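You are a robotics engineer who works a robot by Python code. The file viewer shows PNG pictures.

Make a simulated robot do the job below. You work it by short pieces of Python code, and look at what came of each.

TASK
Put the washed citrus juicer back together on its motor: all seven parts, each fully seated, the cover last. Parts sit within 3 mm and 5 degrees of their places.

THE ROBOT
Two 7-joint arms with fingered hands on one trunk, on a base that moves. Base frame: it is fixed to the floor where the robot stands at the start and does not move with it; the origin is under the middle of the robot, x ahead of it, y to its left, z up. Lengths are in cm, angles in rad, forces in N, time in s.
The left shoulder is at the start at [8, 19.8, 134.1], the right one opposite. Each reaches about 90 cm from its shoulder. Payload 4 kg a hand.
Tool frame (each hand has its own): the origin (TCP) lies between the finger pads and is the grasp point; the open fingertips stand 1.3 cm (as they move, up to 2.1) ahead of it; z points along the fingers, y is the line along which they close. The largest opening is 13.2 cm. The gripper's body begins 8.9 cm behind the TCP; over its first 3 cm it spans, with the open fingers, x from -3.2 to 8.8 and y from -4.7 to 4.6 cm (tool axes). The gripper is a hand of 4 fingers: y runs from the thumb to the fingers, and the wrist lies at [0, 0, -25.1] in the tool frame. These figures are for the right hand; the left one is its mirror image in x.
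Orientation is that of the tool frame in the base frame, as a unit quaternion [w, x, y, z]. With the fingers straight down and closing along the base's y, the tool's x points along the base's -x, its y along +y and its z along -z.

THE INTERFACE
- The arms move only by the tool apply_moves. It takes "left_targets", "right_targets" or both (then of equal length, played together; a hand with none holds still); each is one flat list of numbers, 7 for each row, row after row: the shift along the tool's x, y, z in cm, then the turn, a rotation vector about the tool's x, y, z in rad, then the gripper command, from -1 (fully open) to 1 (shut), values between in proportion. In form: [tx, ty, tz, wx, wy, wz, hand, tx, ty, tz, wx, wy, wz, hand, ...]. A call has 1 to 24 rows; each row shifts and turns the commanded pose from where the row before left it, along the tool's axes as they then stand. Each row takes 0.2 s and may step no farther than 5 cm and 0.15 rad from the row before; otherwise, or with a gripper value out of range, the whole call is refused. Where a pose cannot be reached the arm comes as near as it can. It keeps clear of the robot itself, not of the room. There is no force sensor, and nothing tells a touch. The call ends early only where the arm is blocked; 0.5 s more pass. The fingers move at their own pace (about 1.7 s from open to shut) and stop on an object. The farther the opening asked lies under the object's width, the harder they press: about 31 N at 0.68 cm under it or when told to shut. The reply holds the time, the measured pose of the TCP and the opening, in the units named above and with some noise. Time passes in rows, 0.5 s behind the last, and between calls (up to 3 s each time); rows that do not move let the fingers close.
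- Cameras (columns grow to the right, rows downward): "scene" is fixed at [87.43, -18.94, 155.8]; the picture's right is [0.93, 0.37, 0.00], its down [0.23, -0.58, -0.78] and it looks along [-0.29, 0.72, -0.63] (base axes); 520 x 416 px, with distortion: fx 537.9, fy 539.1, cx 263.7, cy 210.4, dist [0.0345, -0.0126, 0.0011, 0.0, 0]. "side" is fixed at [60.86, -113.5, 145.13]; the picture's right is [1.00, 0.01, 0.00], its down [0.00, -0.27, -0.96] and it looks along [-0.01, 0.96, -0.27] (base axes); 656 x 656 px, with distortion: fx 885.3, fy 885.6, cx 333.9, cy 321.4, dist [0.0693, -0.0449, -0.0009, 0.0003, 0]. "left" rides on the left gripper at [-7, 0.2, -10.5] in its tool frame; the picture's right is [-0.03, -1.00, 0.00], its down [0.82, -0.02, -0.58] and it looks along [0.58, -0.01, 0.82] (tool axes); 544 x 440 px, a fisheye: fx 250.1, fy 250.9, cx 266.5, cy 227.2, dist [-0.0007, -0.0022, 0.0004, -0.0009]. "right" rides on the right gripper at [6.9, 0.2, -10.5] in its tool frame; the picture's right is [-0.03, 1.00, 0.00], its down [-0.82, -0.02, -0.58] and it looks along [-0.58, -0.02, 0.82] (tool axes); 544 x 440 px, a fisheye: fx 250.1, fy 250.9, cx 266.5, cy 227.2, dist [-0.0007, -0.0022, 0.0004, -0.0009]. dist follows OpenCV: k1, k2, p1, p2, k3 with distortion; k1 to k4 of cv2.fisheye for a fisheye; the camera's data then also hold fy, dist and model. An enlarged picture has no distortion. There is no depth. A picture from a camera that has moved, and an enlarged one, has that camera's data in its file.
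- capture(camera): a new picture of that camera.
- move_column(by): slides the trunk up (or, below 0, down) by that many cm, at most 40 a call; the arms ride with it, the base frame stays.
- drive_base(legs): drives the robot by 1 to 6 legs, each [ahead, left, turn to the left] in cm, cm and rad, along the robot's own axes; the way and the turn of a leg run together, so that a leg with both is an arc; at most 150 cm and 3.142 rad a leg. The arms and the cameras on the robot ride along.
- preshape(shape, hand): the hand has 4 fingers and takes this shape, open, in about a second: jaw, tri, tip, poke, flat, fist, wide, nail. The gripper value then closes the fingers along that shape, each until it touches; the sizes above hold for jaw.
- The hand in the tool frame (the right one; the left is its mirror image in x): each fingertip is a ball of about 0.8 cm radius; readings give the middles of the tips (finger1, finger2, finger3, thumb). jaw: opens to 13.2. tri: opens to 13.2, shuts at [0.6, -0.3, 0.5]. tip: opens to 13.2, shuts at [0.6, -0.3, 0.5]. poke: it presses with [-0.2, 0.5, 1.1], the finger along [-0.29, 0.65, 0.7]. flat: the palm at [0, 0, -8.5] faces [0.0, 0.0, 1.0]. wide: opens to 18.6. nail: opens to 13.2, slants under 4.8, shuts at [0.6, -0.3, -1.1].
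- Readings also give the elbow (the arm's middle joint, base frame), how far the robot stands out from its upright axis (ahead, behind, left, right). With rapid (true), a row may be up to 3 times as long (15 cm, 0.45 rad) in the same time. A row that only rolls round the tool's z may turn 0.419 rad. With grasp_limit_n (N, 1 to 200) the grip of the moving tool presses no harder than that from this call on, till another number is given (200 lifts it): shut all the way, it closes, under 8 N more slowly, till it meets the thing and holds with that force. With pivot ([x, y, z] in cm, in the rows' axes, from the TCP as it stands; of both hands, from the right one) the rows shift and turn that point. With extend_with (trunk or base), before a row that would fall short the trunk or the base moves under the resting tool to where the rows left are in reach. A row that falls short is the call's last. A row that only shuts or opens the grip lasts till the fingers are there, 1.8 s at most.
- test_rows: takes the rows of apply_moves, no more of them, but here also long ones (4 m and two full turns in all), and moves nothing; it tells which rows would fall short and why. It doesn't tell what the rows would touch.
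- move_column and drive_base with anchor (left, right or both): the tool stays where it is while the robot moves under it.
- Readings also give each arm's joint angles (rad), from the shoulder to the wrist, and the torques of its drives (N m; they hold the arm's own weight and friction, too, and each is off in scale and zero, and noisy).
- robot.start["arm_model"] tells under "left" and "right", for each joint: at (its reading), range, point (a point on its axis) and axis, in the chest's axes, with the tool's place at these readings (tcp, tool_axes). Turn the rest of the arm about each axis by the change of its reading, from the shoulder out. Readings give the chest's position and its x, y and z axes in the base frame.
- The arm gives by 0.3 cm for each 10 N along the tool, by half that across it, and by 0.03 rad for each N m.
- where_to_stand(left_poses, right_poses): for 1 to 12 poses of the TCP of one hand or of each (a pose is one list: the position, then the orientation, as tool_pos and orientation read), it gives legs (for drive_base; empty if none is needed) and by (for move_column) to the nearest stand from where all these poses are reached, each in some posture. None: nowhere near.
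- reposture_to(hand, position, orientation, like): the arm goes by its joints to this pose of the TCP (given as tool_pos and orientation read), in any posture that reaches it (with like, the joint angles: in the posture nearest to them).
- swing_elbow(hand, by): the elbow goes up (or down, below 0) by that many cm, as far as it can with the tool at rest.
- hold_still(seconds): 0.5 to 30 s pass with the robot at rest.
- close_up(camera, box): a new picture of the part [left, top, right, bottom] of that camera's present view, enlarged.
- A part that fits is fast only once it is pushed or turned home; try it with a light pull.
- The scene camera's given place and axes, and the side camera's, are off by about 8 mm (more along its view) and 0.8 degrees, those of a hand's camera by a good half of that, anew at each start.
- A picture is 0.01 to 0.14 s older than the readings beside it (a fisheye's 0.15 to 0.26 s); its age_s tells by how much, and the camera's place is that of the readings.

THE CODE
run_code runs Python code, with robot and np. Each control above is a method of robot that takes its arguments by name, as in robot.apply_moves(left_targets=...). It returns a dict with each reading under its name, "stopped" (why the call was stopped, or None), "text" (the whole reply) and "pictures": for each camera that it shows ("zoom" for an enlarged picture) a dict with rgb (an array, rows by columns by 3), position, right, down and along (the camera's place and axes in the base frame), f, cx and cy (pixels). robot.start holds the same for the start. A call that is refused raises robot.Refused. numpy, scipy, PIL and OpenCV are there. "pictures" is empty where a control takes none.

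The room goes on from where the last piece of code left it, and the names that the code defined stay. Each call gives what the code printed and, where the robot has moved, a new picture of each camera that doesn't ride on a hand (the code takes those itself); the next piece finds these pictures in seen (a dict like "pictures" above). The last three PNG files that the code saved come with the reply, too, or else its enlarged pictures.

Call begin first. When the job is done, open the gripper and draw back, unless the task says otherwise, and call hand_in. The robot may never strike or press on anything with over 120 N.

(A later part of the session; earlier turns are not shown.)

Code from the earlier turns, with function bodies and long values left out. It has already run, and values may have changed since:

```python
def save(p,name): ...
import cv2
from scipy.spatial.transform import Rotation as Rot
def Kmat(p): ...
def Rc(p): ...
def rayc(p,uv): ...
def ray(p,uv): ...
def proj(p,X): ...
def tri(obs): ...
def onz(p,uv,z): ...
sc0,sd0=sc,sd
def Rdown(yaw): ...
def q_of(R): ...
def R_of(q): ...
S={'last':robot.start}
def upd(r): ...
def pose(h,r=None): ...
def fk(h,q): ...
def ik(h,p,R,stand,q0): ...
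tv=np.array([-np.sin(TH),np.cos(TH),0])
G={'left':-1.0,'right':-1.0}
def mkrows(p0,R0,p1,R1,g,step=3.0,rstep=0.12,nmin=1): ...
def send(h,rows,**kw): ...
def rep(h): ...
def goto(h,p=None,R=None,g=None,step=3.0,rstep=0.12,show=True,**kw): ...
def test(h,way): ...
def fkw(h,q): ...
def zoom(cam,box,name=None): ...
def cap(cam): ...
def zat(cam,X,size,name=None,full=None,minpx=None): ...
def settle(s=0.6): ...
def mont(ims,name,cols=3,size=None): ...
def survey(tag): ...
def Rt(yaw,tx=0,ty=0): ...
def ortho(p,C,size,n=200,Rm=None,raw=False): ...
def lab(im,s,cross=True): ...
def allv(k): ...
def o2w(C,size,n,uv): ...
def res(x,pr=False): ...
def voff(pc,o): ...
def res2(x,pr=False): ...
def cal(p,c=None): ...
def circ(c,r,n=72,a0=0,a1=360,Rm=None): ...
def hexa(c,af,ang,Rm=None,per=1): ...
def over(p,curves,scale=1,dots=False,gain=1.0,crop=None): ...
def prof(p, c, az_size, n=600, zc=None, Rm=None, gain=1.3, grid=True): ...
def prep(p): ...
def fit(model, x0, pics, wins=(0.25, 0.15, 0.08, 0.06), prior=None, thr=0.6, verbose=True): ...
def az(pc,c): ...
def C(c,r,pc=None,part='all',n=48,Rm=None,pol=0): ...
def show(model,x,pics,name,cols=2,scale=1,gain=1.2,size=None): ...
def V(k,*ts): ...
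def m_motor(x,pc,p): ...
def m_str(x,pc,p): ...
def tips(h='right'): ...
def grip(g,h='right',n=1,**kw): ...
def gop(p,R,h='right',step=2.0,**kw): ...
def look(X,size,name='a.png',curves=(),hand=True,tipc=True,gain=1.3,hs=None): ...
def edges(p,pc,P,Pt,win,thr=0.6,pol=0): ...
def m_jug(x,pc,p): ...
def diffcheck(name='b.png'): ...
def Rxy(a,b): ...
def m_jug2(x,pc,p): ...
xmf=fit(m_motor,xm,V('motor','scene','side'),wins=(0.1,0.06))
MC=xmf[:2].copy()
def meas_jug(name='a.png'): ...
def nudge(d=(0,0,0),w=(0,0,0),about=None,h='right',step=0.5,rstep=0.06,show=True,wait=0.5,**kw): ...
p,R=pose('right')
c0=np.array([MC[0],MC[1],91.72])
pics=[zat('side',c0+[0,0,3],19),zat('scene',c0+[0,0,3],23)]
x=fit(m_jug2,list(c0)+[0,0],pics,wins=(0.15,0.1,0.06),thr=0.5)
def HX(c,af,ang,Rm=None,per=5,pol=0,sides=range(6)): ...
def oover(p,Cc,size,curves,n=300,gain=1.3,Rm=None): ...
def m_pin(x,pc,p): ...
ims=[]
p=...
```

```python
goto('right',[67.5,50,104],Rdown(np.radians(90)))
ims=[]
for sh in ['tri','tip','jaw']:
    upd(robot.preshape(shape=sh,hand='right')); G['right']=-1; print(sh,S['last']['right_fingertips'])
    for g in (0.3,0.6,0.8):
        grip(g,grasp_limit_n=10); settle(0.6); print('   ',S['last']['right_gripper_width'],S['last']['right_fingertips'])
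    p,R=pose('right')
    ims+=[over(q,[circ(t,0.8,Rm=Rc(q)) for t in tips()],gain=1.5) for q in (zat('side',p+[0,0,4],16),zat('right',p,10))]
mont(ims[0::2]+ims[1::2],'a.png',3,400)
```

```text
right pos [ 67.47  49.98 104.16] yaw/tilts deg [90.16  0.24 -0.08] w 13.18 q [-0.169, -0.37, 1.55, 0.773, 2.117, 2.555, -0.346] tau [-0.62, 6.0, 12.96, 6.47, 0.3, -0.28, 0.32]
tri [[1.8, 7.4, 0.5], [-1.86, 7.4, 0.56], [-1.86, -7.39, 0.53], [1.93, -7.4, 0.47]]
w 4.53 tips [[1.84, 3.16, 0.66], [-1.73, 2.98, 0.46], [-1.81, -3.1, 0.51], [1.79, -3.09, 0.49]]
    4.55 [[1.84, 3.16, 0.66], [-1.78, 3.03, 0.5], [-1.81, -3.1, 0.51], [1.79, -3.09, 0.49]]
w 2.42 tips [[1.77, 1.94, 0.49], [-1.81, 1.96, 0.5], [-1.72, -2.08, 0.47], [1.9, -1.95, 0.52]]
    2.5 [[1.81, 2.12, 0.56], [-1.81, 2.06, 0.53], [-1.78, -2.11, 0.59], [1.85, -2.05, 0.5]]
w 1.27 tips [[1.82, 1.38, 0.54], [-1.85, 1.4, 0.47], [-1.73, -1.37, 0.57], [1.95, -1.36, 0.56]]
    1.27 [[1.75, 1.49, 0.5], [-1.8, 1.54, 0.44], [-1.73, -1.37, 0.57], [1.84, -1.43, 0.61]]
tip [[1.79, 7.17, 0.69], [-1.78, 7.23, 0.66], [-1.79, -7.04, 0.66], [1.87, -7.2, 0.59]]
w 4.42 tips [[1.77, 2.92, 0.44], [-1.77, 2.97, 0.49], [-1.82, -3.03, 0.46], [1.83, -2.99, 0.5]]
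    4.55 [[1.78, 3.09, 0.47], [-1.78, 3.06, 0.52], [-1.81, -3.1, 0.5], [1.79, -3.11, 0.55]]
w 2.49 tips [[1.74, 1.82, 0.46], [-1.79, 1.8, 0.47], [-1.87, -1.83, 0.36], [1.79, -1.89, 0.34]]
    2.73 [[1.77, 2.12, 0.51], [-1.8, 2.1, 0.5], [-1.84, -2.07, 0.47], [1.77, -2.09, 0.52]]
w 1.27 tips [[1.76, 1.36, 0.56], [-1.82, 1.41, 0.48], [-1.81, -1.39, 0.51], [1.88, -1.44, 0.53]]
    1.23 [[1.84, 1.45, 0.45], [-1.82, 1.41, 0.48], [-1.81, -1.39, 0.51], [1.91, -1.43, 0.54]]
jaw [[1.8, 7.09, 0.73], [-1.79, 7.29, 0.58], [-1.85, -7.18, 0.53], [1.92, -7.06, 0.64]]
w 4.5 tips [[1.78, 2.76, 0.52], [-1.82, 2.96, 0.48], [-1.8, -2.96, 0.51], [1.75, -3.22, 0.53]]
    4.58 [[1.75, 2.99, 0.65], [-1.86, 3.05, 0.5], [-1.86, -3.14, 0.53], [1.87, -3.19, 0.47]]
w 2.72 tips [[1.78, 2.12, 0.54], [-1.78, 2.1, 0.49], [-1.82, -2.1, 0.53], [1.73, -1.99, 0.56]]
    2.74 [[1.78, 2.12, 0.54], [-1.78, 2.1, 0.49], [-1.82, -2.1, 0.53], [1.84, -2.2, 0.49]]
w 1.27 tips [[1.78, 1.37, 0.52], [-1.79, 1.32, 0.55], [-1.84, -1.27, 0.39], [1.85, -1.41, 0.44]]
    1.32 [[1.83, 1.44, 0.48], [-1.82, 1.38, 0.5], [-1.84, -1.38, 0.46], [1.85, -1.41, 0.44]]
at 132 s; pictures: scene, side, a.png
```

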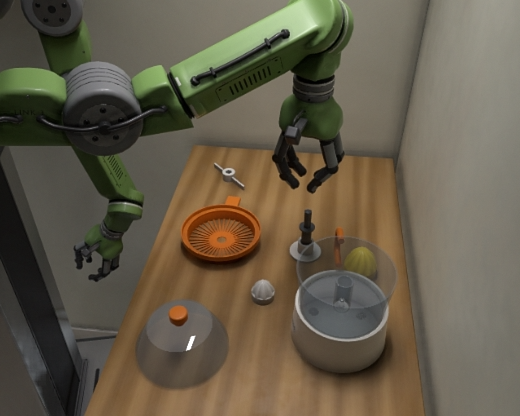

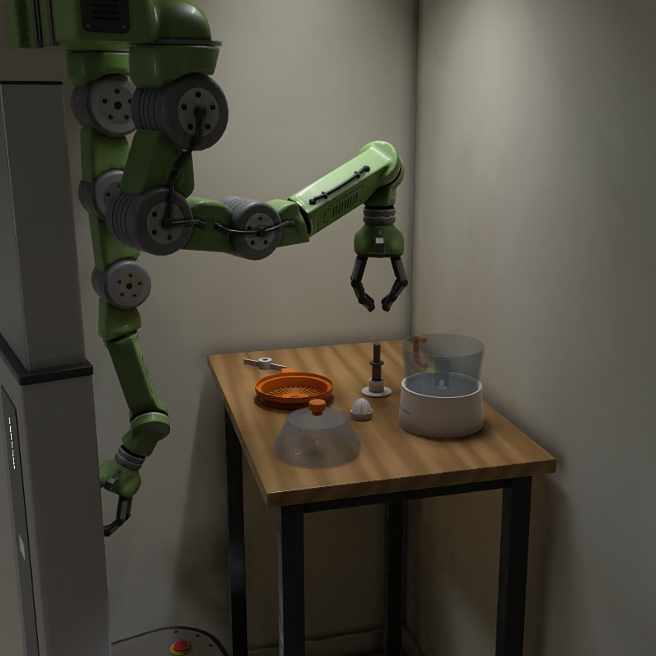

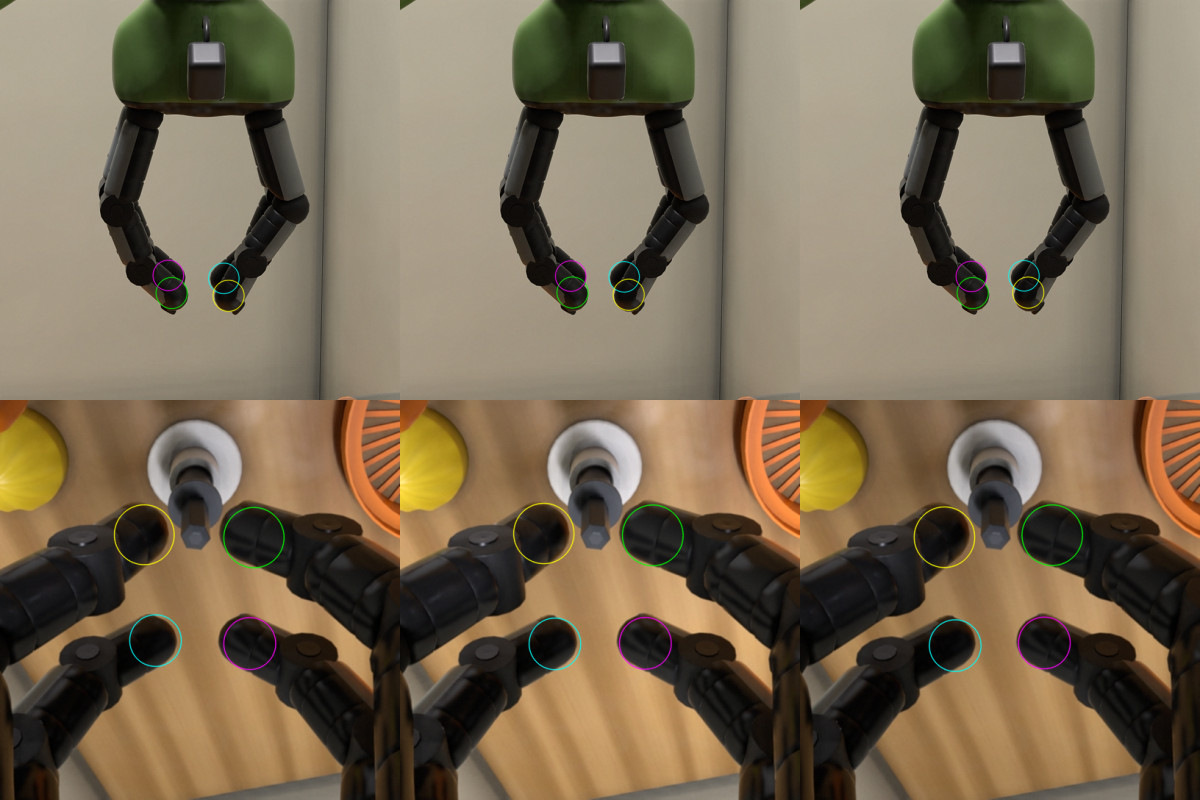

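```python
def SIL(c,u,r,h0,h1,pc,n=10,r1=None):
    c=np.array(c,float); v=pc['position']-(c+u*(h0+h1)/2); v-=u*(v@u); D=np.linalg.norm(v); v/=D; w=np.cross(u,v); out=[]
    hs=np.linspace(h0,h1,n); rs=np.linspace(r,r if r1 is None else r1,n)
    for sg in (1,-1):
        e=v*(r/D)+sg*w*np.sqrt(1-(r/D)**2); P=c+hs[:,None]*u+rs[:,None]*e; t=P[-1]-P[0]; out.append((P,P+sg*t*0.01,0))
    return out
def m_sp0(x,pc,p):
    c=np.array(x[:3]); Rm=Rxy(x[3],x[4]); u=Rm[:,2]   # c = centre of flange top
    out=[C(c,x[5],pc,(-140,140),30,Rm),C(c-u*x[6],x[5],pc,(-60,60),12,Rm),HX(c+u*x[7],1.22,x[9],Rm,3)]+SIL(c,u,x[8],-3.2,-1.8,pc)
    return out
goto('right',[66,50,106],Rdown(np.radians(-9.2)),g=0.35)
pics=[zat('side',[67.5,52.5,90],12),zat('scene',[67.5,52.5,90],12)]
xsp=fit(m_sp0,[67.5,52.5,91.25,0,0,1.43,0.25,3.57,0.92,50.8],pics,wins=(0.1,0.06,0.04)); show(m_sp0,xsp,pics,'a.png',2,gain=1.5)
```

```text
right pos [ 65.95  49.91 105.98] yaw/tilts deg [-9.76 -0.34 -0.03] w 4.28 q [-0.195, -0.365, 1.459, 0.969, 1.852, 2.85, 1.161] tau [-0.54, 6.21, 12.21, 6.5, 0.47, -0.2, 0.27]
fit [67.502, 52.543, 91.274, -0.005, -0.005, 1.448, 0.282, 3.527, 0.906, 51.431] n 160 med|r| 0.005 inl 0.93
at 135 s; pictures: scene, side, a.png
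```

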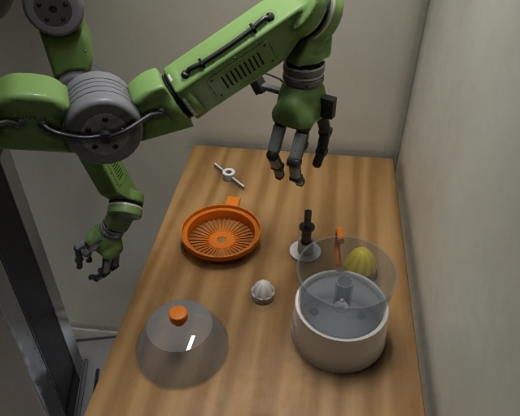

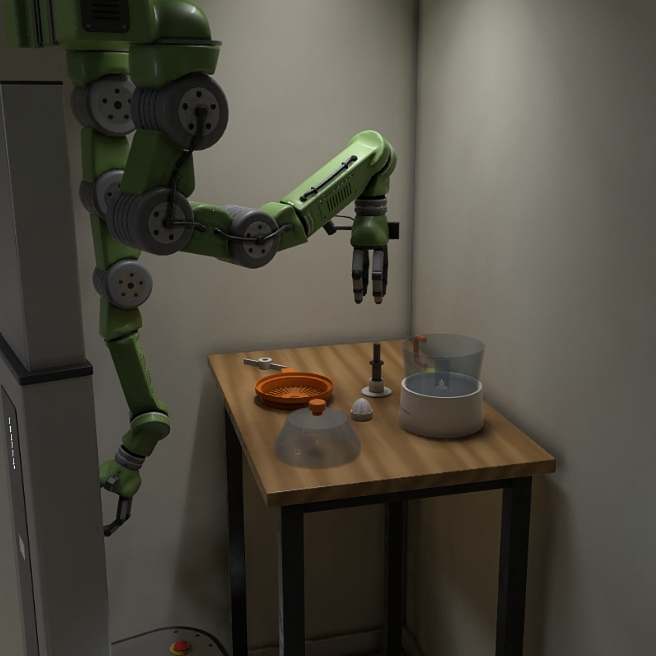

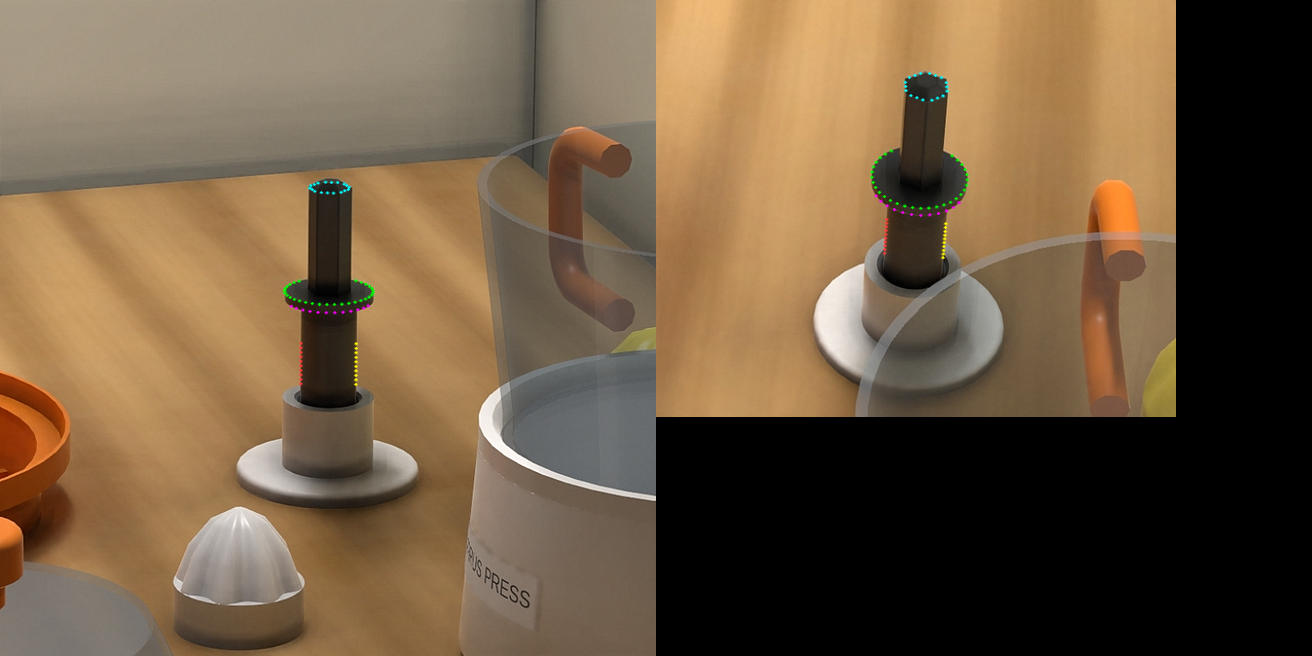

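```python
YS=np.radians(-9.1); R=Rdown(YS); SPC=np.array([67.49,52.555,94.0])
tgt=SPC-R@[1.8,0,0.5]
G['right']=0.5
gop(tgt+[0,0,4],R)
def spin_in_tool(name='a.png'):
    p,R=pose('right'); q=zat('right',[67.49,52.555,94.8],6)
    f=lambda y,pc,p:[HX([y[0],y[1],94.8],1.22,y[2])]
    y=fit(f,[67.49,52.555,51],[q],wins=(0.25,0.15,0.06,0.04)); L=R.T@(np.array([y[0],y[1],94.8])-p); print('in tool',L)
    a=zat('side',SPC,10); b=zat('scene',SPC,12)
    mont([over(a,[circ(t,0.8,Rm=Rc(a)) for t in tips()],gain=1.5),over(b,[],gain=1.5),over(q,[f(y,0,0)[0][0]],dots=True,gain=1.5)],name,3,450); return L
L=spin_in_tool()
```

```text
right pos [69.23 52.29 98.52] yaw/tilts deg [-9.29 -0.21 -0.25] w 3.33 q [-0.187, -0.157, 1.127, 0.937, 2.185, 2.456, 1.482] tau [-0.69, 7.9, 13.05, 7.68, 0.41, -0.21, 0.32]
fit [67.609, 52.45, 52.14] n 30 med|r| 0.006 inl 0.93
in tool [ 1.64 -0.09  3.71]
at 138 s; pictures: scene, side, a.png
```

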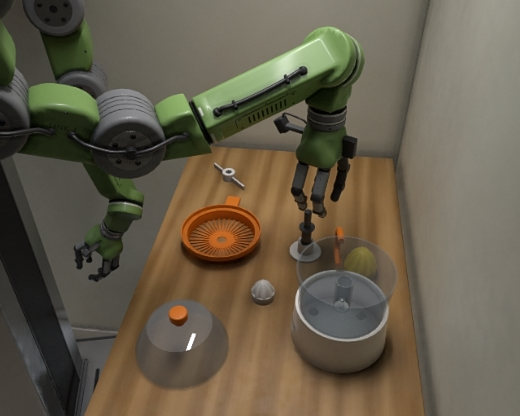

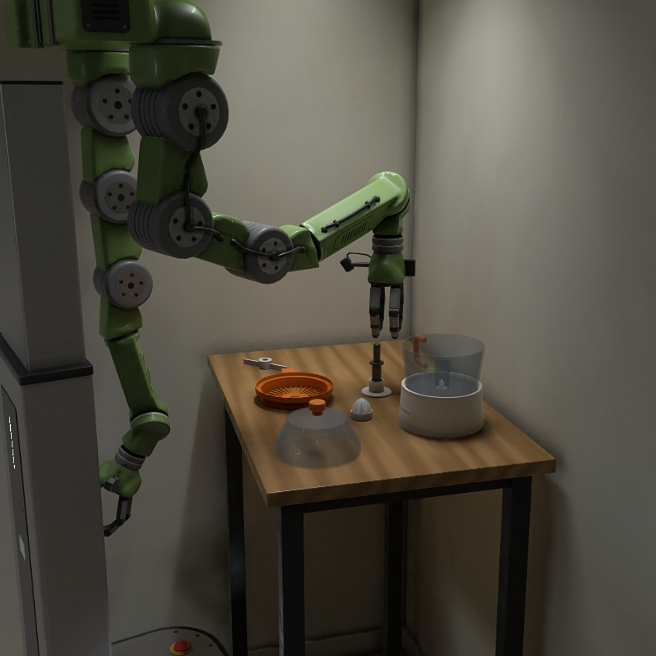

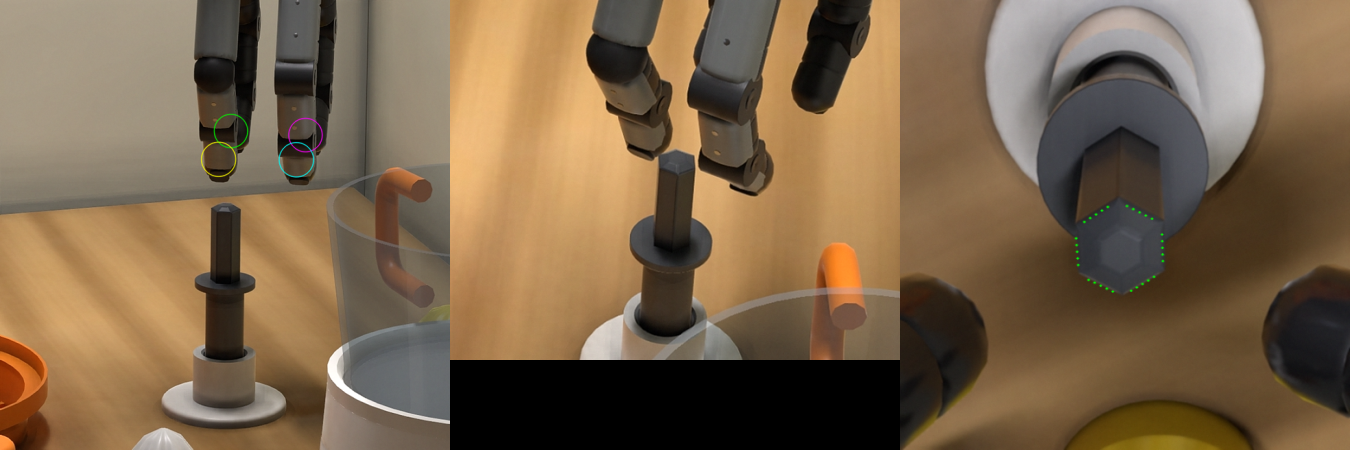

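```python
p,R=pose('right')
nudge(R@[-0.08,-0.05,0]+[0,0,-4.0],step=1.0)
L=spin_in_tool(); print(S['last']['right_fingertips'])
```

```text
right pos [69.39 52.3  94.57] yaw/tilts deg [-9.29 -0.21 -0.25] w 3.33 q [-0.185, -0.122, 0.981, 0.976, 2.281, 2.32, 1.576] tau [-0.93, 7.98, 11.7, 5.97, 0.4, -0.28, 0.37]
fit [67.591, 52.486, 52.374] n 30 med|r| 0.009 inl 1.00
in tool [ 1.8  -0.11 -0.24]
[[1.83, 2.37, 0.5], [-1.75, 2.35, 0.55], [-1.8, -2.35, 0.47], [1.81, -2.57, 0.54]]
at 140 s; pictures: scene, side, a.png
```

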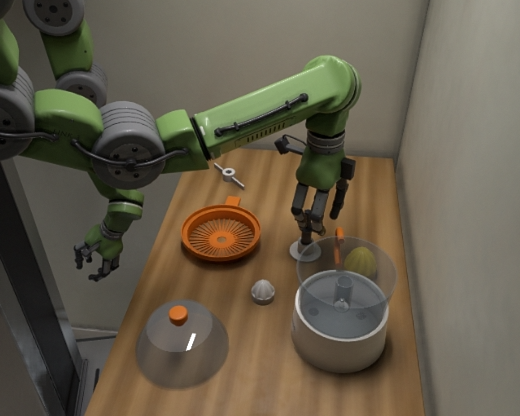

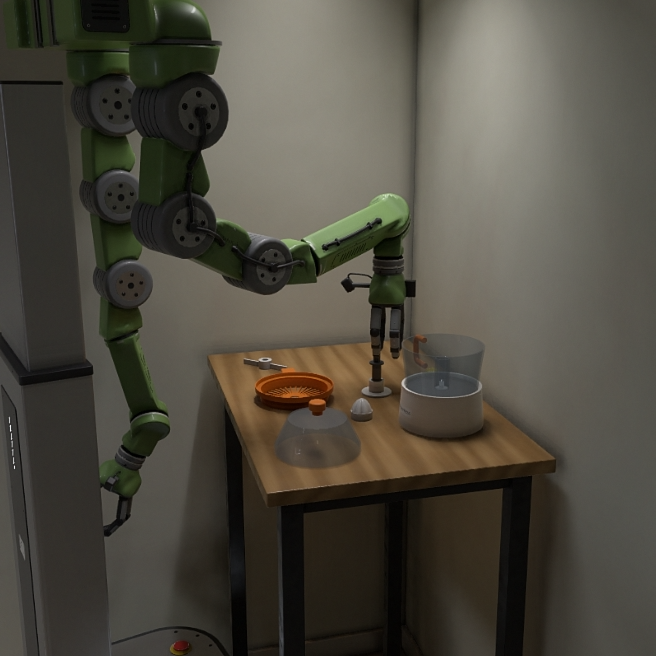

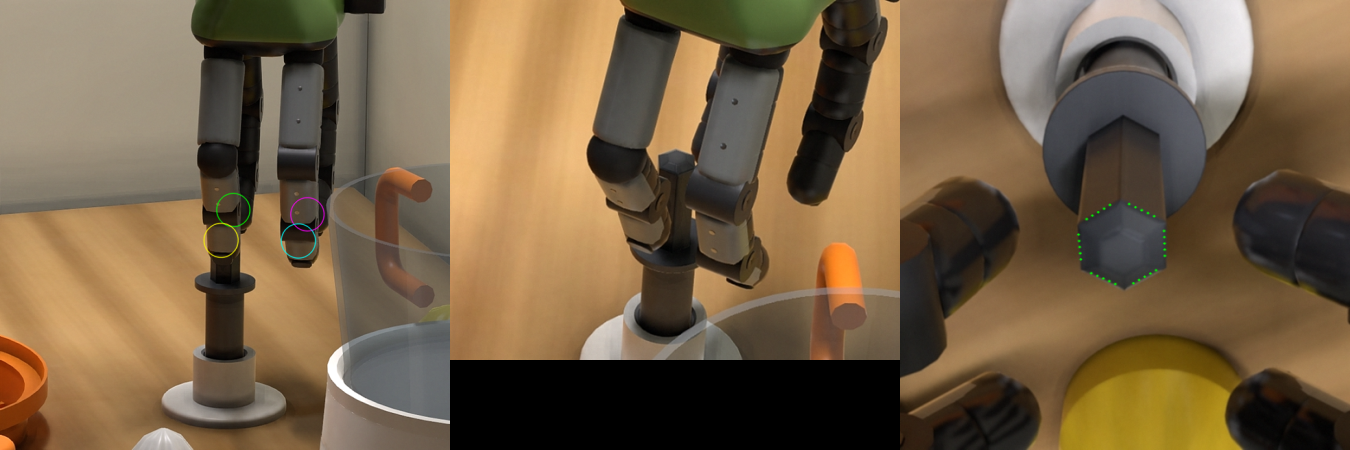

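```python
grip(1.0,grasp_limit_n=12); settle(1.0); print(S['last']['right_gripper_width'],S['last']['right_fingertips'])
L=spin_in_tool()
nudge([0,0,1.0],step=0.4); 
def m_sp(x,pc,p,top=False):
    c=np.array(x[:3]); Rm=Rxy(x[3],x[4]); u=Rm[:,2]   # c = centre of flange top
    return [C(c,1.448,pc,(-125,125),30,Rm),C(c-u*0.28,1.448,pc,(-60,60),12,Rm)]+SIL(c,u,0.906,-SPL[0],-1.8,pc,20)
SPL=[4.0]
pics=[zat('side',[67.5,52.5,90],12),zat('scene',[67.5,52.5,90],12)]
x=fit(m_sp,[67.5,52.5,92.25,0,0],pics,wins=(0.3,0.15,0.06,0.04)); show(m_sp,x,pics,'b.png',2,gain=1.5,size=450)
```

```text
w 0.73 tips [[1.79, 1.45, 0.43], [-1.77, 0.94, 0.52], [-1.85, -0.62, 0.61], [1.88, -1.39, 0.62]]
0.4 [[1.82, 1.23, 0.46], [-1.79, 0.64, 0.46], [-1.8, -0.47, 0.45], [1.81, -1.04, 0.5]]
fit [67.674, 52.609, 50.314] n 29 med|r| 0.006 inl 0.90
in tool [ 1.73  0.04 -0.24]
right pos [69.47 52.31 95.4 ] yaw/tilts deg [-9.29 -0.21 -0.25] w 0.4 q [-0.185, -0.129, 1.011, 0.974, 2.258, 2.354, 1.553] tau [-1.36, 8.2, 11.63, 7.32, 0.44, -0.18, 0.3]
fit [67.532, 52.624, 92.301, -0.021, -0.012] n 164 med|r| 0.005 inl 0.94
at 144 s; pictures: scene, side, a.png, b.png
```

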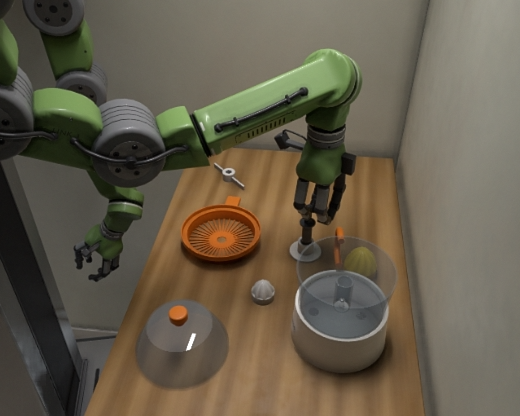

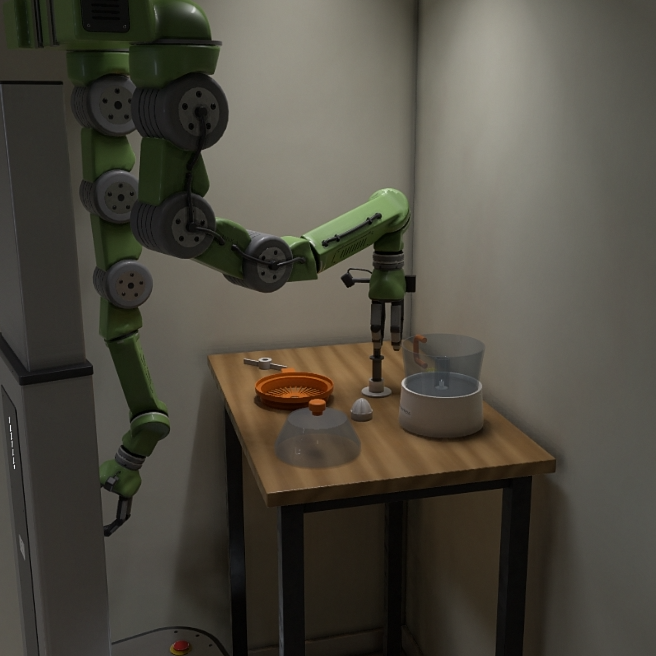

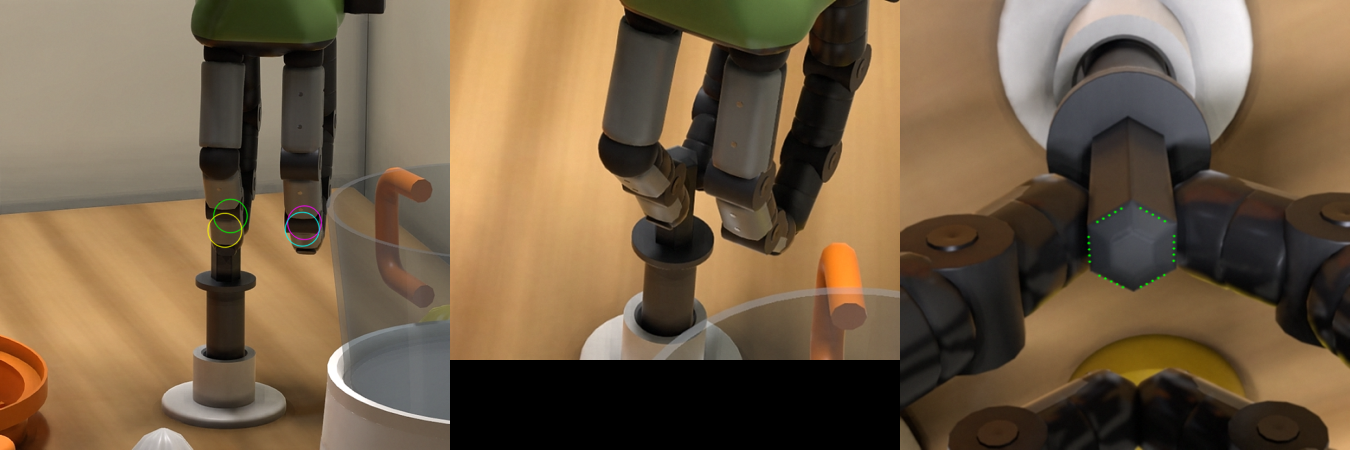

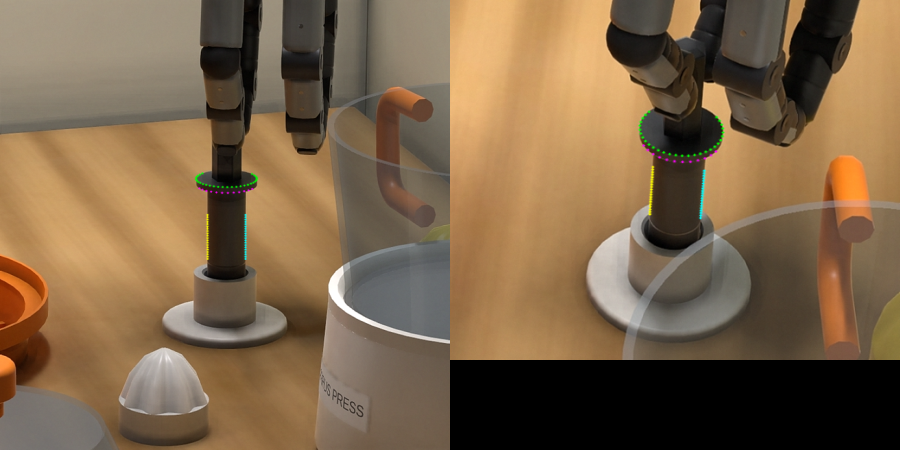

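```python
nudge([0,0,2.5],step=0.5,show=False,wait=0); nudge([0,0,3],step=1.0)
p,R=pose('right'); c=p+R@[1.8,0,3.25]
pics=[zat('side',c-[0,0,2],12),zat('scene',c-[0,0,2],12)]
x=fit(m_sp,list(c)+[0,0],pics,wins=(0.3,0.15,0.06,0.04)); show(m_sp,x,pics,'b.png',2,gain=1.5,size=450)
mont([prof(pics[0],x[:3]-[0,0,2],12,700,gain=1.8)],'a.png')
print('in tool',R.T@(x[:3]-p), R.T@Rxy(*x[3:5])[:,2])
```

```text
right pos [ 69.4   52.11 100.97] yaw/tilts deg [-9.29 -0.21 -0.25] w 0.4 q [-0.183, -0.159, 1.199, 0.913, 2.114, 2.55, 1.407] tau [-0.55, 7.8, 11.76, 6.86, 0.55, -0.29, 0.54]
fit [67.477, 52.533, 97.843, -0.017, -0.012] n 164 med|r| 0.004 inl 0.96
in tool [1.98 0.12 3.12] [ 0.01  0.01 -1.  ]
at 147 s; pictures: scene, side, b.png, a.png
```

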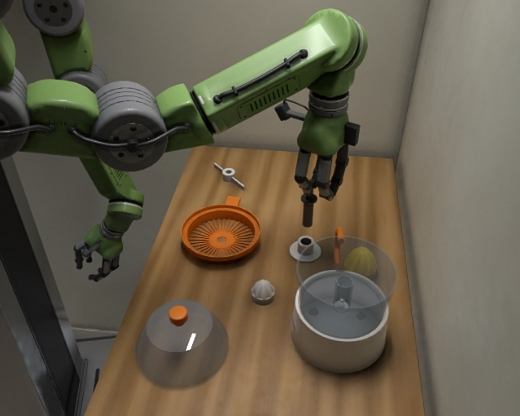

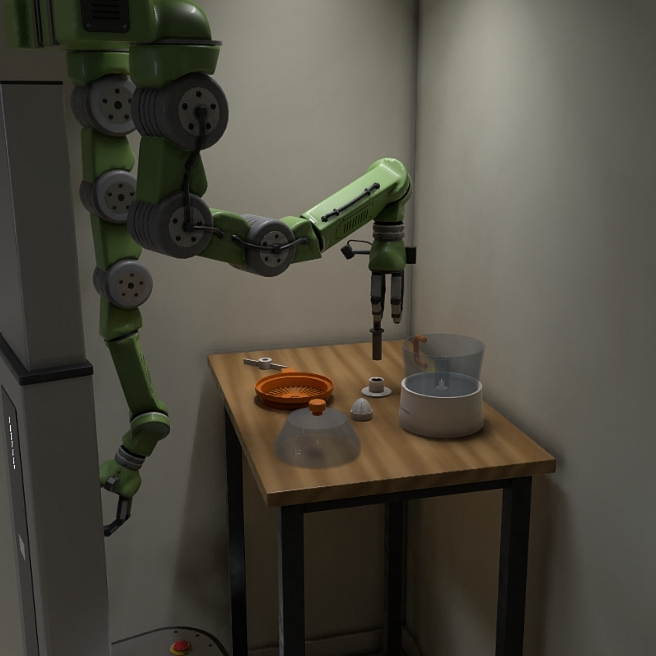

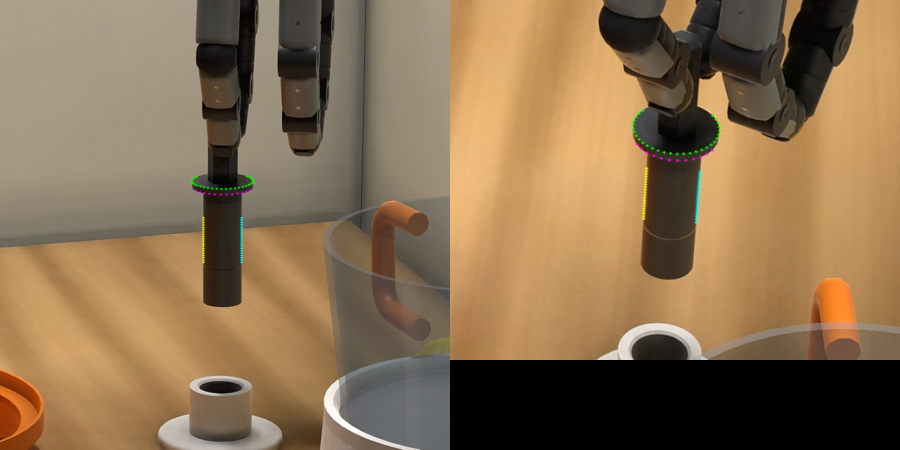

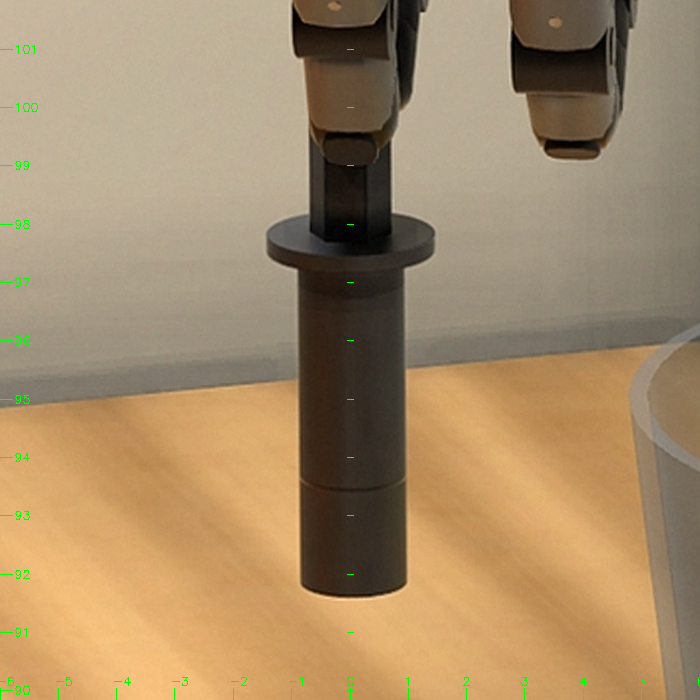

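```python
R1=Rot.from_rotvec([np.radians(-62),0,0]).as_matrix()@Rdown(0); print(R1[:,2])
t=test('right',[([64,45,106],Rdown(0)),([64,40,106],R1)])
if 'every row' in t['text']:
    goto('right',[64,45,106],Rdown(0),step=2); goto('right',[64,40,106],R1,step=2,rstep=0.08); settle()
    p,R=pose('right'); c=p+R@[1.9,0.12,3.12]; b=p+R@[1.85,0.05,9.12]
    a=zat('side',b,6); s_=zat('scene',b,8)
    Rb=R@np.diag([1,1,1.])
    mont([np.clip(a['rgb']*2.5,0,255).astype(np.uint8),oover(a,b,3.5,[],n=500,gain=3.5,Rm=R)],'a.png',2,500)
```

```text
[ 0.   -0.88 -0.47]
right hand would fall short: row 2, 3 (row 2: joint 3, 6 at its end (1 is at the shoulder); short by 2.2 cm and 0.454 rad; no clear posture reaches the last pose from here; it does with the base 0.0 cm ahead and 20.0 to the left; it does with the tool turned by [0.367, -0.175, 0.332] rad about the base axes; with extend_with the robot looks for a place from which the rows are in reach)
right fingertips at the last pose, as now bent (base frame): [[62.2, 40.2, 104.7], [65.8, 40.0, 105.2], [65.8, 39.5, 106.1], [62.1, 39.2, 106.7]]
at 147 s; pictures: scene, side
```

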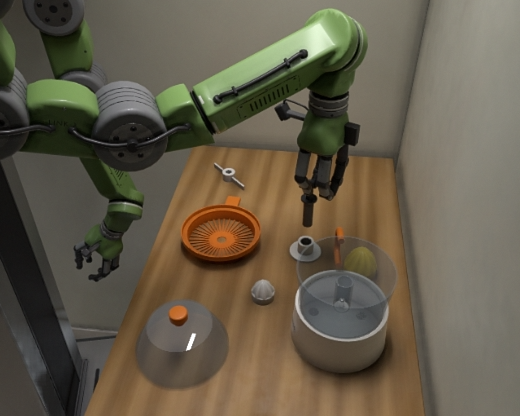

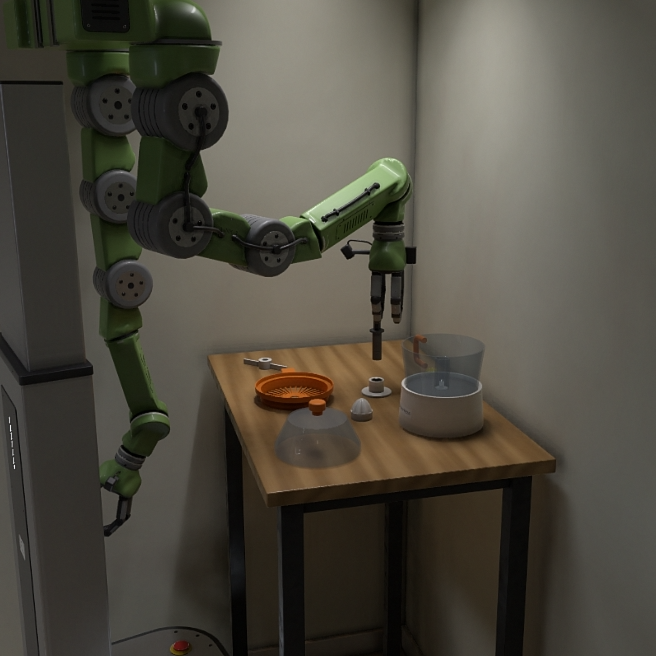

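```python
def stand():
    r=S['last']; c=r['chest position']; return (c[0],c[1],r['robot x, y, heading'][2],c[2])
def Rtilt(azd,tilt,yaw):
    a=np.radians(azd); ax=np.array([np.sin(a),-np.cos(a),0]); return Rot.from_rotvec(ax*np.radians(tilt)).as_matrix()@Rdown(np.radians(yaw))
q0=np.array(S['last']['right_joint angles'])
for P in ([72,26,108],[76,28,110],[68,22,108],[80,32,112]):
  for azd,tilt in ((-70,70),(-80,70),(-60,80)):
    R=Rtilt(azd,tilt,azd+90); q,e,pts=ik('right',P,R,stand(),q0); b=np.array(P)+R[:,2]*9
    an=[np.degrees(np.arccos(R[:,2]@(c['position']-b)/np.linalg.norm(c['position']-b))) for c in (sd0,sc0)]
    print(P,azd,tilt,q,round(e,2),np.round(an),'wrist',pts[5],'t',round(b@tv,1))
```

```text
[72, 26, 108] -70 70 [-0.19 -0.62  1.6   0.59  0.99  2.46  0.75] 0.0 [45. 72.] wrist [ 63.92  48.19 116.6 ] t -2.4
[72, 26, 108] -80 70 [-0.15 -0.4   1.66  0.22  0.9   2.65  0.74] 0.0 [40. 73.] wrist [ 67.9   49.25 116.6 ] t -2.4
[72, 26, 108] -60 80 [-0.26 -0.7   1.4   0.84  0.93  2.28  0.82] 0.0 [45. 63.] wrist [ 59.62  47.43 112.37] t -2.6
[76, 28, 110] -70 70 [-0.17 -0.38  1.52  0.48  0.99  2.44  0.71] 0.0 [45. 71.] wrist [ 67.92  50.19 118.6 ] t -1.6
[76, 28, 110] -80 70 [-0.13 -0.14  1.55  0.1   0.9   2.62  0.73] 0.0 [40. 71.] wrist [ 71.9   51.25 118.6 ] t -1.5
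[76, 28, 110] -60 80 [-0.22 -0.51  1.37  0.74  0.94  2.24  0.78] 0.0 [46. 62.] wrist [ 63.62  49.43 114.37] t -1.7
[68, 22, 108] -70 70 [-0.18 -0.91  1.64  0.85  1.    2.44  0.74] 0.0 [45. 74.] wrist [ 59.92  44.19 116.6 ] t -5.2
[68, 22, 108] -80 70 [-0.13 -0.73  1.66  0.63  0.83  2.68  0.62] 0.0 [40. 76.] wrist [ 63.9   45.25 116.6 ] t -5.2
[68, 22, 108] -60 80 [-0.26 -0.95  1.41  1.07  0.93  2.28  0.82] 0.0 [44. 64.] wrist [ 55.62  43.43 112.37] t -5.4
[80, 32, 112] -70 70 [-0.18 -0.06  1.38  0.3   0.97  2.47  0.69] 0.0 [45. 68.] wrist [ 71.92  54.19 120.6 ] t 1.2
[80, 32, 112] -80 70 [-0.14  0.19  1.29  0.03  0.86  2.68  0.68] 0.0 [39. 67.] wrist [ 75.9   55.25 120.6 ] t 1.3
[80, 32, 112] -60 80 [-0.23 -0.24  1.28  0.57  0.93  2.25  0.75] 0.0 [46. 61.] wrist [ 67.62  53.43 116.37] t 1.1
at 147 s; pictures: none, as the robot has not moved
```

```python
RV=Rtilt(-70,68,20); PV=np.array([70,31,111.])
wy=[([69,48,109],Rdown(np.radians(20))),([70,39,111],Rtilt(-70,30,20)),(PV,RV)]
t=test('right',wy)
if 'every row' in t['text']:
    for P,R in wy: goto('right',P,R,step=1.5,rstep=0.07)
    settle()
    p,R=pose('right'); b=p+R@[1.85,0.05,9.12]
    a=zat('side',b,6)
    mont([np.clip(a['rgb']*2.0,0,255).astype(np.uint8),oover(a,b,3.5,[],n=500,gain=4,Rm=R)],'a.png',2,500)
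```

```text
right hand would fall short: row 2, 3, 4 (row 2: joint 3, 6 at its end (1 is at the shoulder); short by 8.1 cm and 0.436 rad; another posture of the arm reaches the last pose; with extend_with the robot looks for a place from which the rows are in reach)
right fingertips at the last pose, as now bent (base frame): [[68.3, 30.5, 109.7], [71.8, 31.5, 110.2], [71.9, 31.1, 111.2], [68.5, 29.6, 111.8]]
at 147 s; pictures: scene, side
```

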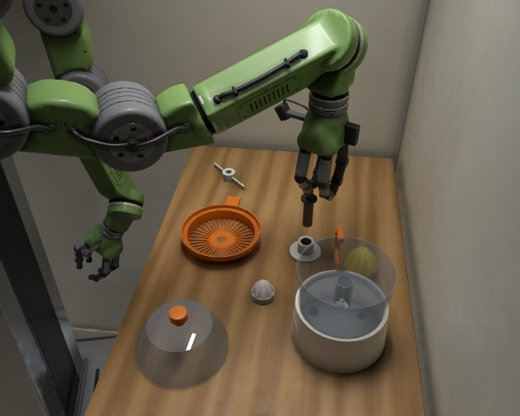

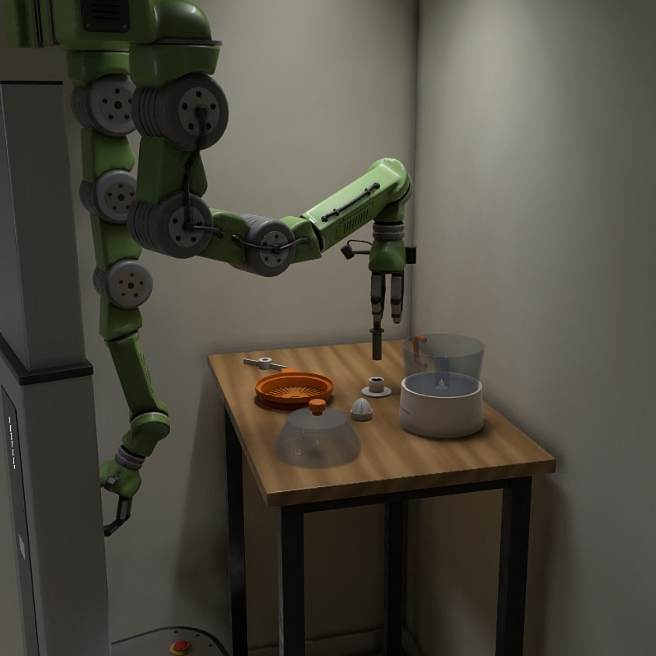

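```python
def orth(R): U,_,V=np.linalg.svd(R); return U@V
def jpath(P1,R1,P0=None,R0=None,n=8,h='right'):
    qn=np.array(S['last'][h+'_joint angles']); st=stand()
    if P0 is None: P0,R0=pose(h)
    qa,_,_=ik(h,P0,R0,st,qn); qb,e,_=ik(h,P1,R1,st,qa); out=[]
    Rb=Rot.from_euler('z',st[2]).as_matrix()
    for u in np.linspace(0,1,n+1)[1:-1]:
        p,R,_=fk(h,qa+(qb-qa)*u); out.append((Rb@p+[st[0],st[1],st[3]],orth(Rb@R)))
    return out+[(np.array(P1,float),R1)]
PA,RA=np.array([69,48,107.]),Rdown(np.radians(20)); PV=np.array([72,30,110.]); RV=Rtilt(-66,70,24)
wyV=[(PA,RA)]+jpath(PV,RV,PA,RA,6)
for P,R in wyV: print(P,'end',P+R@[1.85,0,9.1])
t=test('right',wyV)
```

```text
[ 69.  48. 107.] end [67.26 47.37 97.9 ]
[ 69.72  44.27 105.21] end [68.53 41.98 96.29]
[ 70.35  40.52 104.4 ] end [69.71 36.6  96.01]
[ 70.89  37.   104.56] end [70.84 31.56 97.05]
[ 71.37  33.95 105.64] end [71.92 27.16 99.32]
[ 71.75  31.56 107.51] end [ 72.93  23.71 102.68]
[ 72.  30. 110.] end [ 73.79  21.44 106.89]
every row is in reach
right fingertips at the last pose, as now bent (base frame): [[70.4, 29.3, 108.7], [73.8, 30.6, 109.2], [73.9, 30.3, 110.2], [70.6, 28.6, 110.8]]
at 147 s; pictures: scene, side
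```

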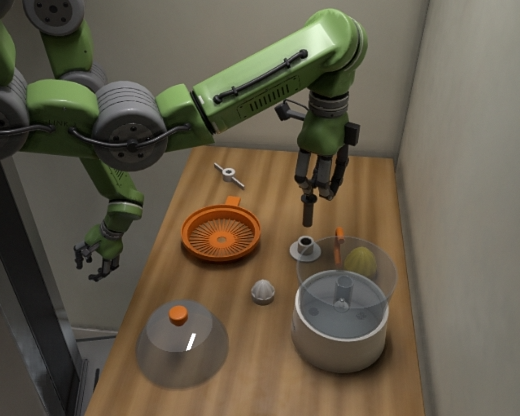

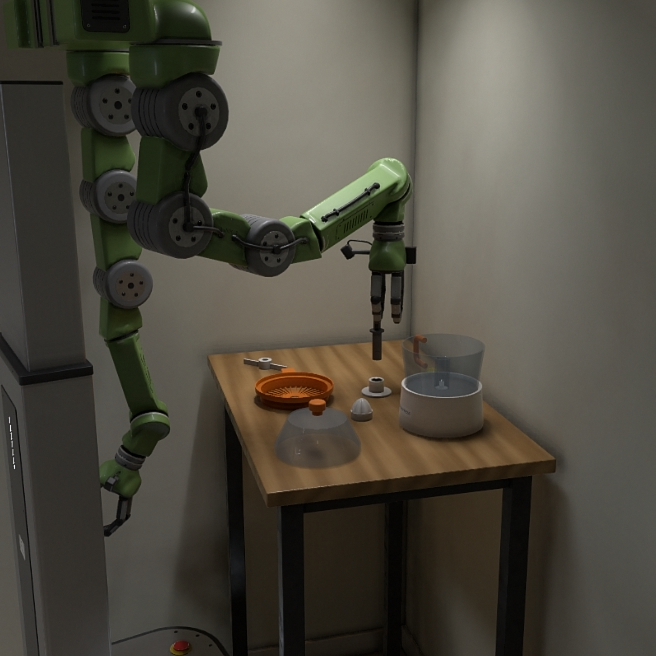

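```python
r=upd(robot.move_column(by=3)); print(r['chest position'],r['trunk travel left (down, up)'])
PA,RA=np.array([66,49,107.]),Rdown(np.radians(20)); PV=np.array([67,29,112.]); RV=Rtilt(-66,70,24)
wyV=[(PA,RA)]+jpath(PV,RV,PA,RA,6)
for P,R in wyV: print(P,'end',P+R@[1.85,0,9.1])
t=test('right',wyV)
def path(way,h='right',step=1.5,rstep=0.07):
    p0,R0=pose(h); rows=[]
    for p,R in way:
        rows+=mkrows(p0,R0,p,R,G[h],step,rstep); p0,R0=np.array(p,float),R
    r=send(h,rows); settle(0.5); rep(h); return r
if 'every row' in t['text']:
    path(wyV)
    p,R=pose('right'); b=p+R@[1.85,0.05,9.12]
    a=zat('side',b,6)
    mont([np.clip(a['rgb']*2.0,0,255).astype(np.uint8),oover(a,b,3.5,[],n=500,gain=4,Rm=R)],'a.png',2,500)
```

```text
[19.58, 37.73, 143.01] [-84.0, 0.0]
[ 66.  49. 107.] end [64.26 48.37 97.9 ]
[ 66.35  44.87 105.49] end [65.19 42.53 96.57]
[ 66.64  40.78 105.01] end [66.07 36.79 96.64]
[ 66.88  36.96 105.53] end [66.92 31.44 98.06]
[ 67.05  33.61 106.96] end [ 67.69  26.78 100.71]
[ 67.11  30.91 109.18] end [ 68.35  23.05 104.39]
[ 67.  29. 112.] end [ 68.79  20.44 108.89]
every row is in reach
right fingertips at the last pose, as now bent (base frame): [[65.4, 28.2, 110.6], [68.8, 29.5, 111.2], [68.9, 29.2, 112.1], [65.6, 27.4, 112.8]]
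right pos [ 67.13  28.82 112.  ] yaw/tilts deg [  8.71 -22.57 -68.11] w 0.41 q [-0.37, -0.756, 1.534, 0.887, 0.709, 2.766, 0.436] tau [-1.39, 3.82, 11.49, 6.52, -0.98, -1.33, 0.37]
at 155 s; pictures: scene, side, a.png
```

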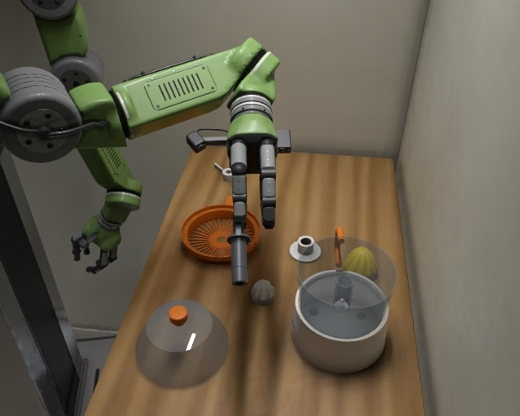

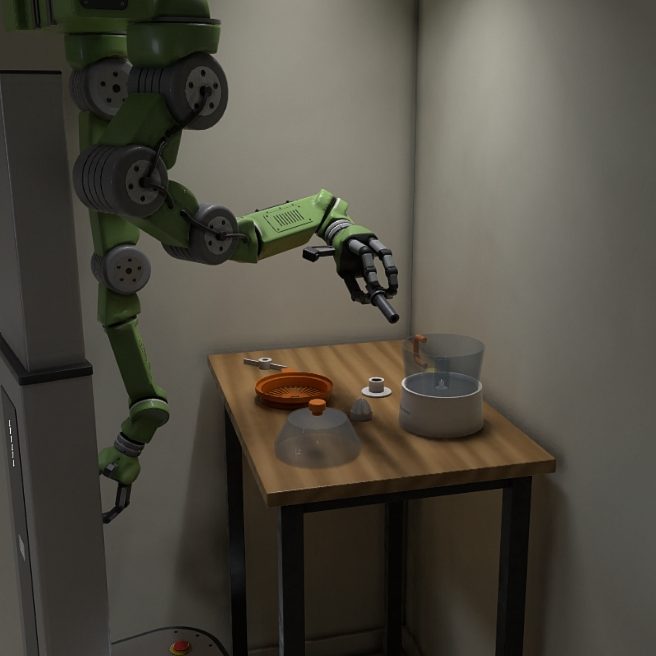

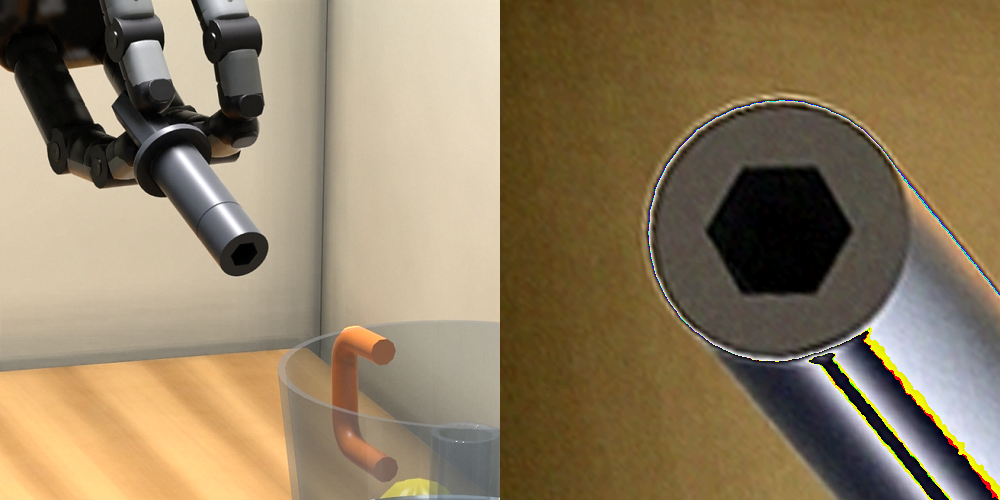

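```python
path(wyV[::-1][1:])
R=Rdown(np.radians(16.2)); MC=np.array([78.415,36.372])
tg=np.array([MC[0],MC[1],0])-R@[1.9,0.1,0]
wy=[([69,48,111],R),([tg[0],tg[1],111],R)]
t=test('right',wy)
if 'every row' in t['text']:
    path(wy); gop(np.array([tg[0],tg[1],107.3]),R,step=1.0)
def m_sp(x,pc,p):
    c=np.array(x[:3]); Rm=Rxy(x[3],x[4]); u=Rm[:,2]   # c = centre of flange top
    return [C(c,1.448,pc,(-125,125),30,Rm),C(c-u*0.28,1.448,pc,(-60,60),12,Rm)]+SIL(c,u,0.906,-5.8,-1.8,pc,24)+[C(c-u*6.0,0.906,pc,(-70,70),12,Rm)]
def meas_sp(name='a.png'):
    p,R=pose('right'); c=p+R@SPO
    pics=[zat('side',c-[0,0,3],12),zat('scene',c-[0,0,3],13)]
    x=fit(m_sp,list(c)+[0,0],pics,wins=(0.3,0.15,0.06,0.04)); show(m_sp,x,pics,name,2,gain=1.5,size=500)
    b=x[:3]-Rxy(*x[3:5])[:,2]*6.0; print('in tool',R.T@(x[:3]-p),'foot',b,'foot err',b[:2]-MC,'tilt deg',np.degrees(x[3:5])); return x,b,pics
SPO=np.array([1.9,0.1,3.15])
x,b,pics=meas_sp()
```

```text
right pos [ 65.94  49.15 106.86] yaw/tilts deg [19.7  -0.25 -0.07] w 0.4 q [-0.183, -0.414, 1.447, 0.981, 1.993, 2.693, 0.778] tau [-1.05, 6.75, 13.12, 7.22, 0.37, -0.3, 0.32]
every row is in reach
right fingertips at the last pose, as now bent (base frame): [[78.2, 37.5, 110.5], [81.9, 37.9, 110.5], [82.1, 37.0, 110.5], [78.8, 35.3, 110.5]]
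right pos [ 80.4   36.97 110.97] yaw/tilts deg [16.55  0.03  0.23] w 0.4 q [0.241, -0.035, 1.436, 0.59, 2.047, 2.642, 0.459] tau [-1.26, 9.41, 12.68, 7.03, 0.36, -0.29, 0.37]
right pos [ 80.18  36.91 107.28] yaw/tilts deg [15.98  0.1  -0.13] w 0.42 q [0.236, -0.056, 1.311, 0.696, 2.112, 2.552, 0.543] tau [-1.12, 7.83, 12.29, 7.23, 0.36, -0.29, 0.36]
fit [78.346, 36.286, 104.214, -0.039, -0.022] n 204 med|r| 0.005 inl 0.94
in tool [ 1.93 -0.09  3.07] foot [78.48 36.05 98.22] foot err [ 0.06 -0.32] tilt deg [-2.24 -1.27]
at 167 s; pictures: scene, side, a.png
```

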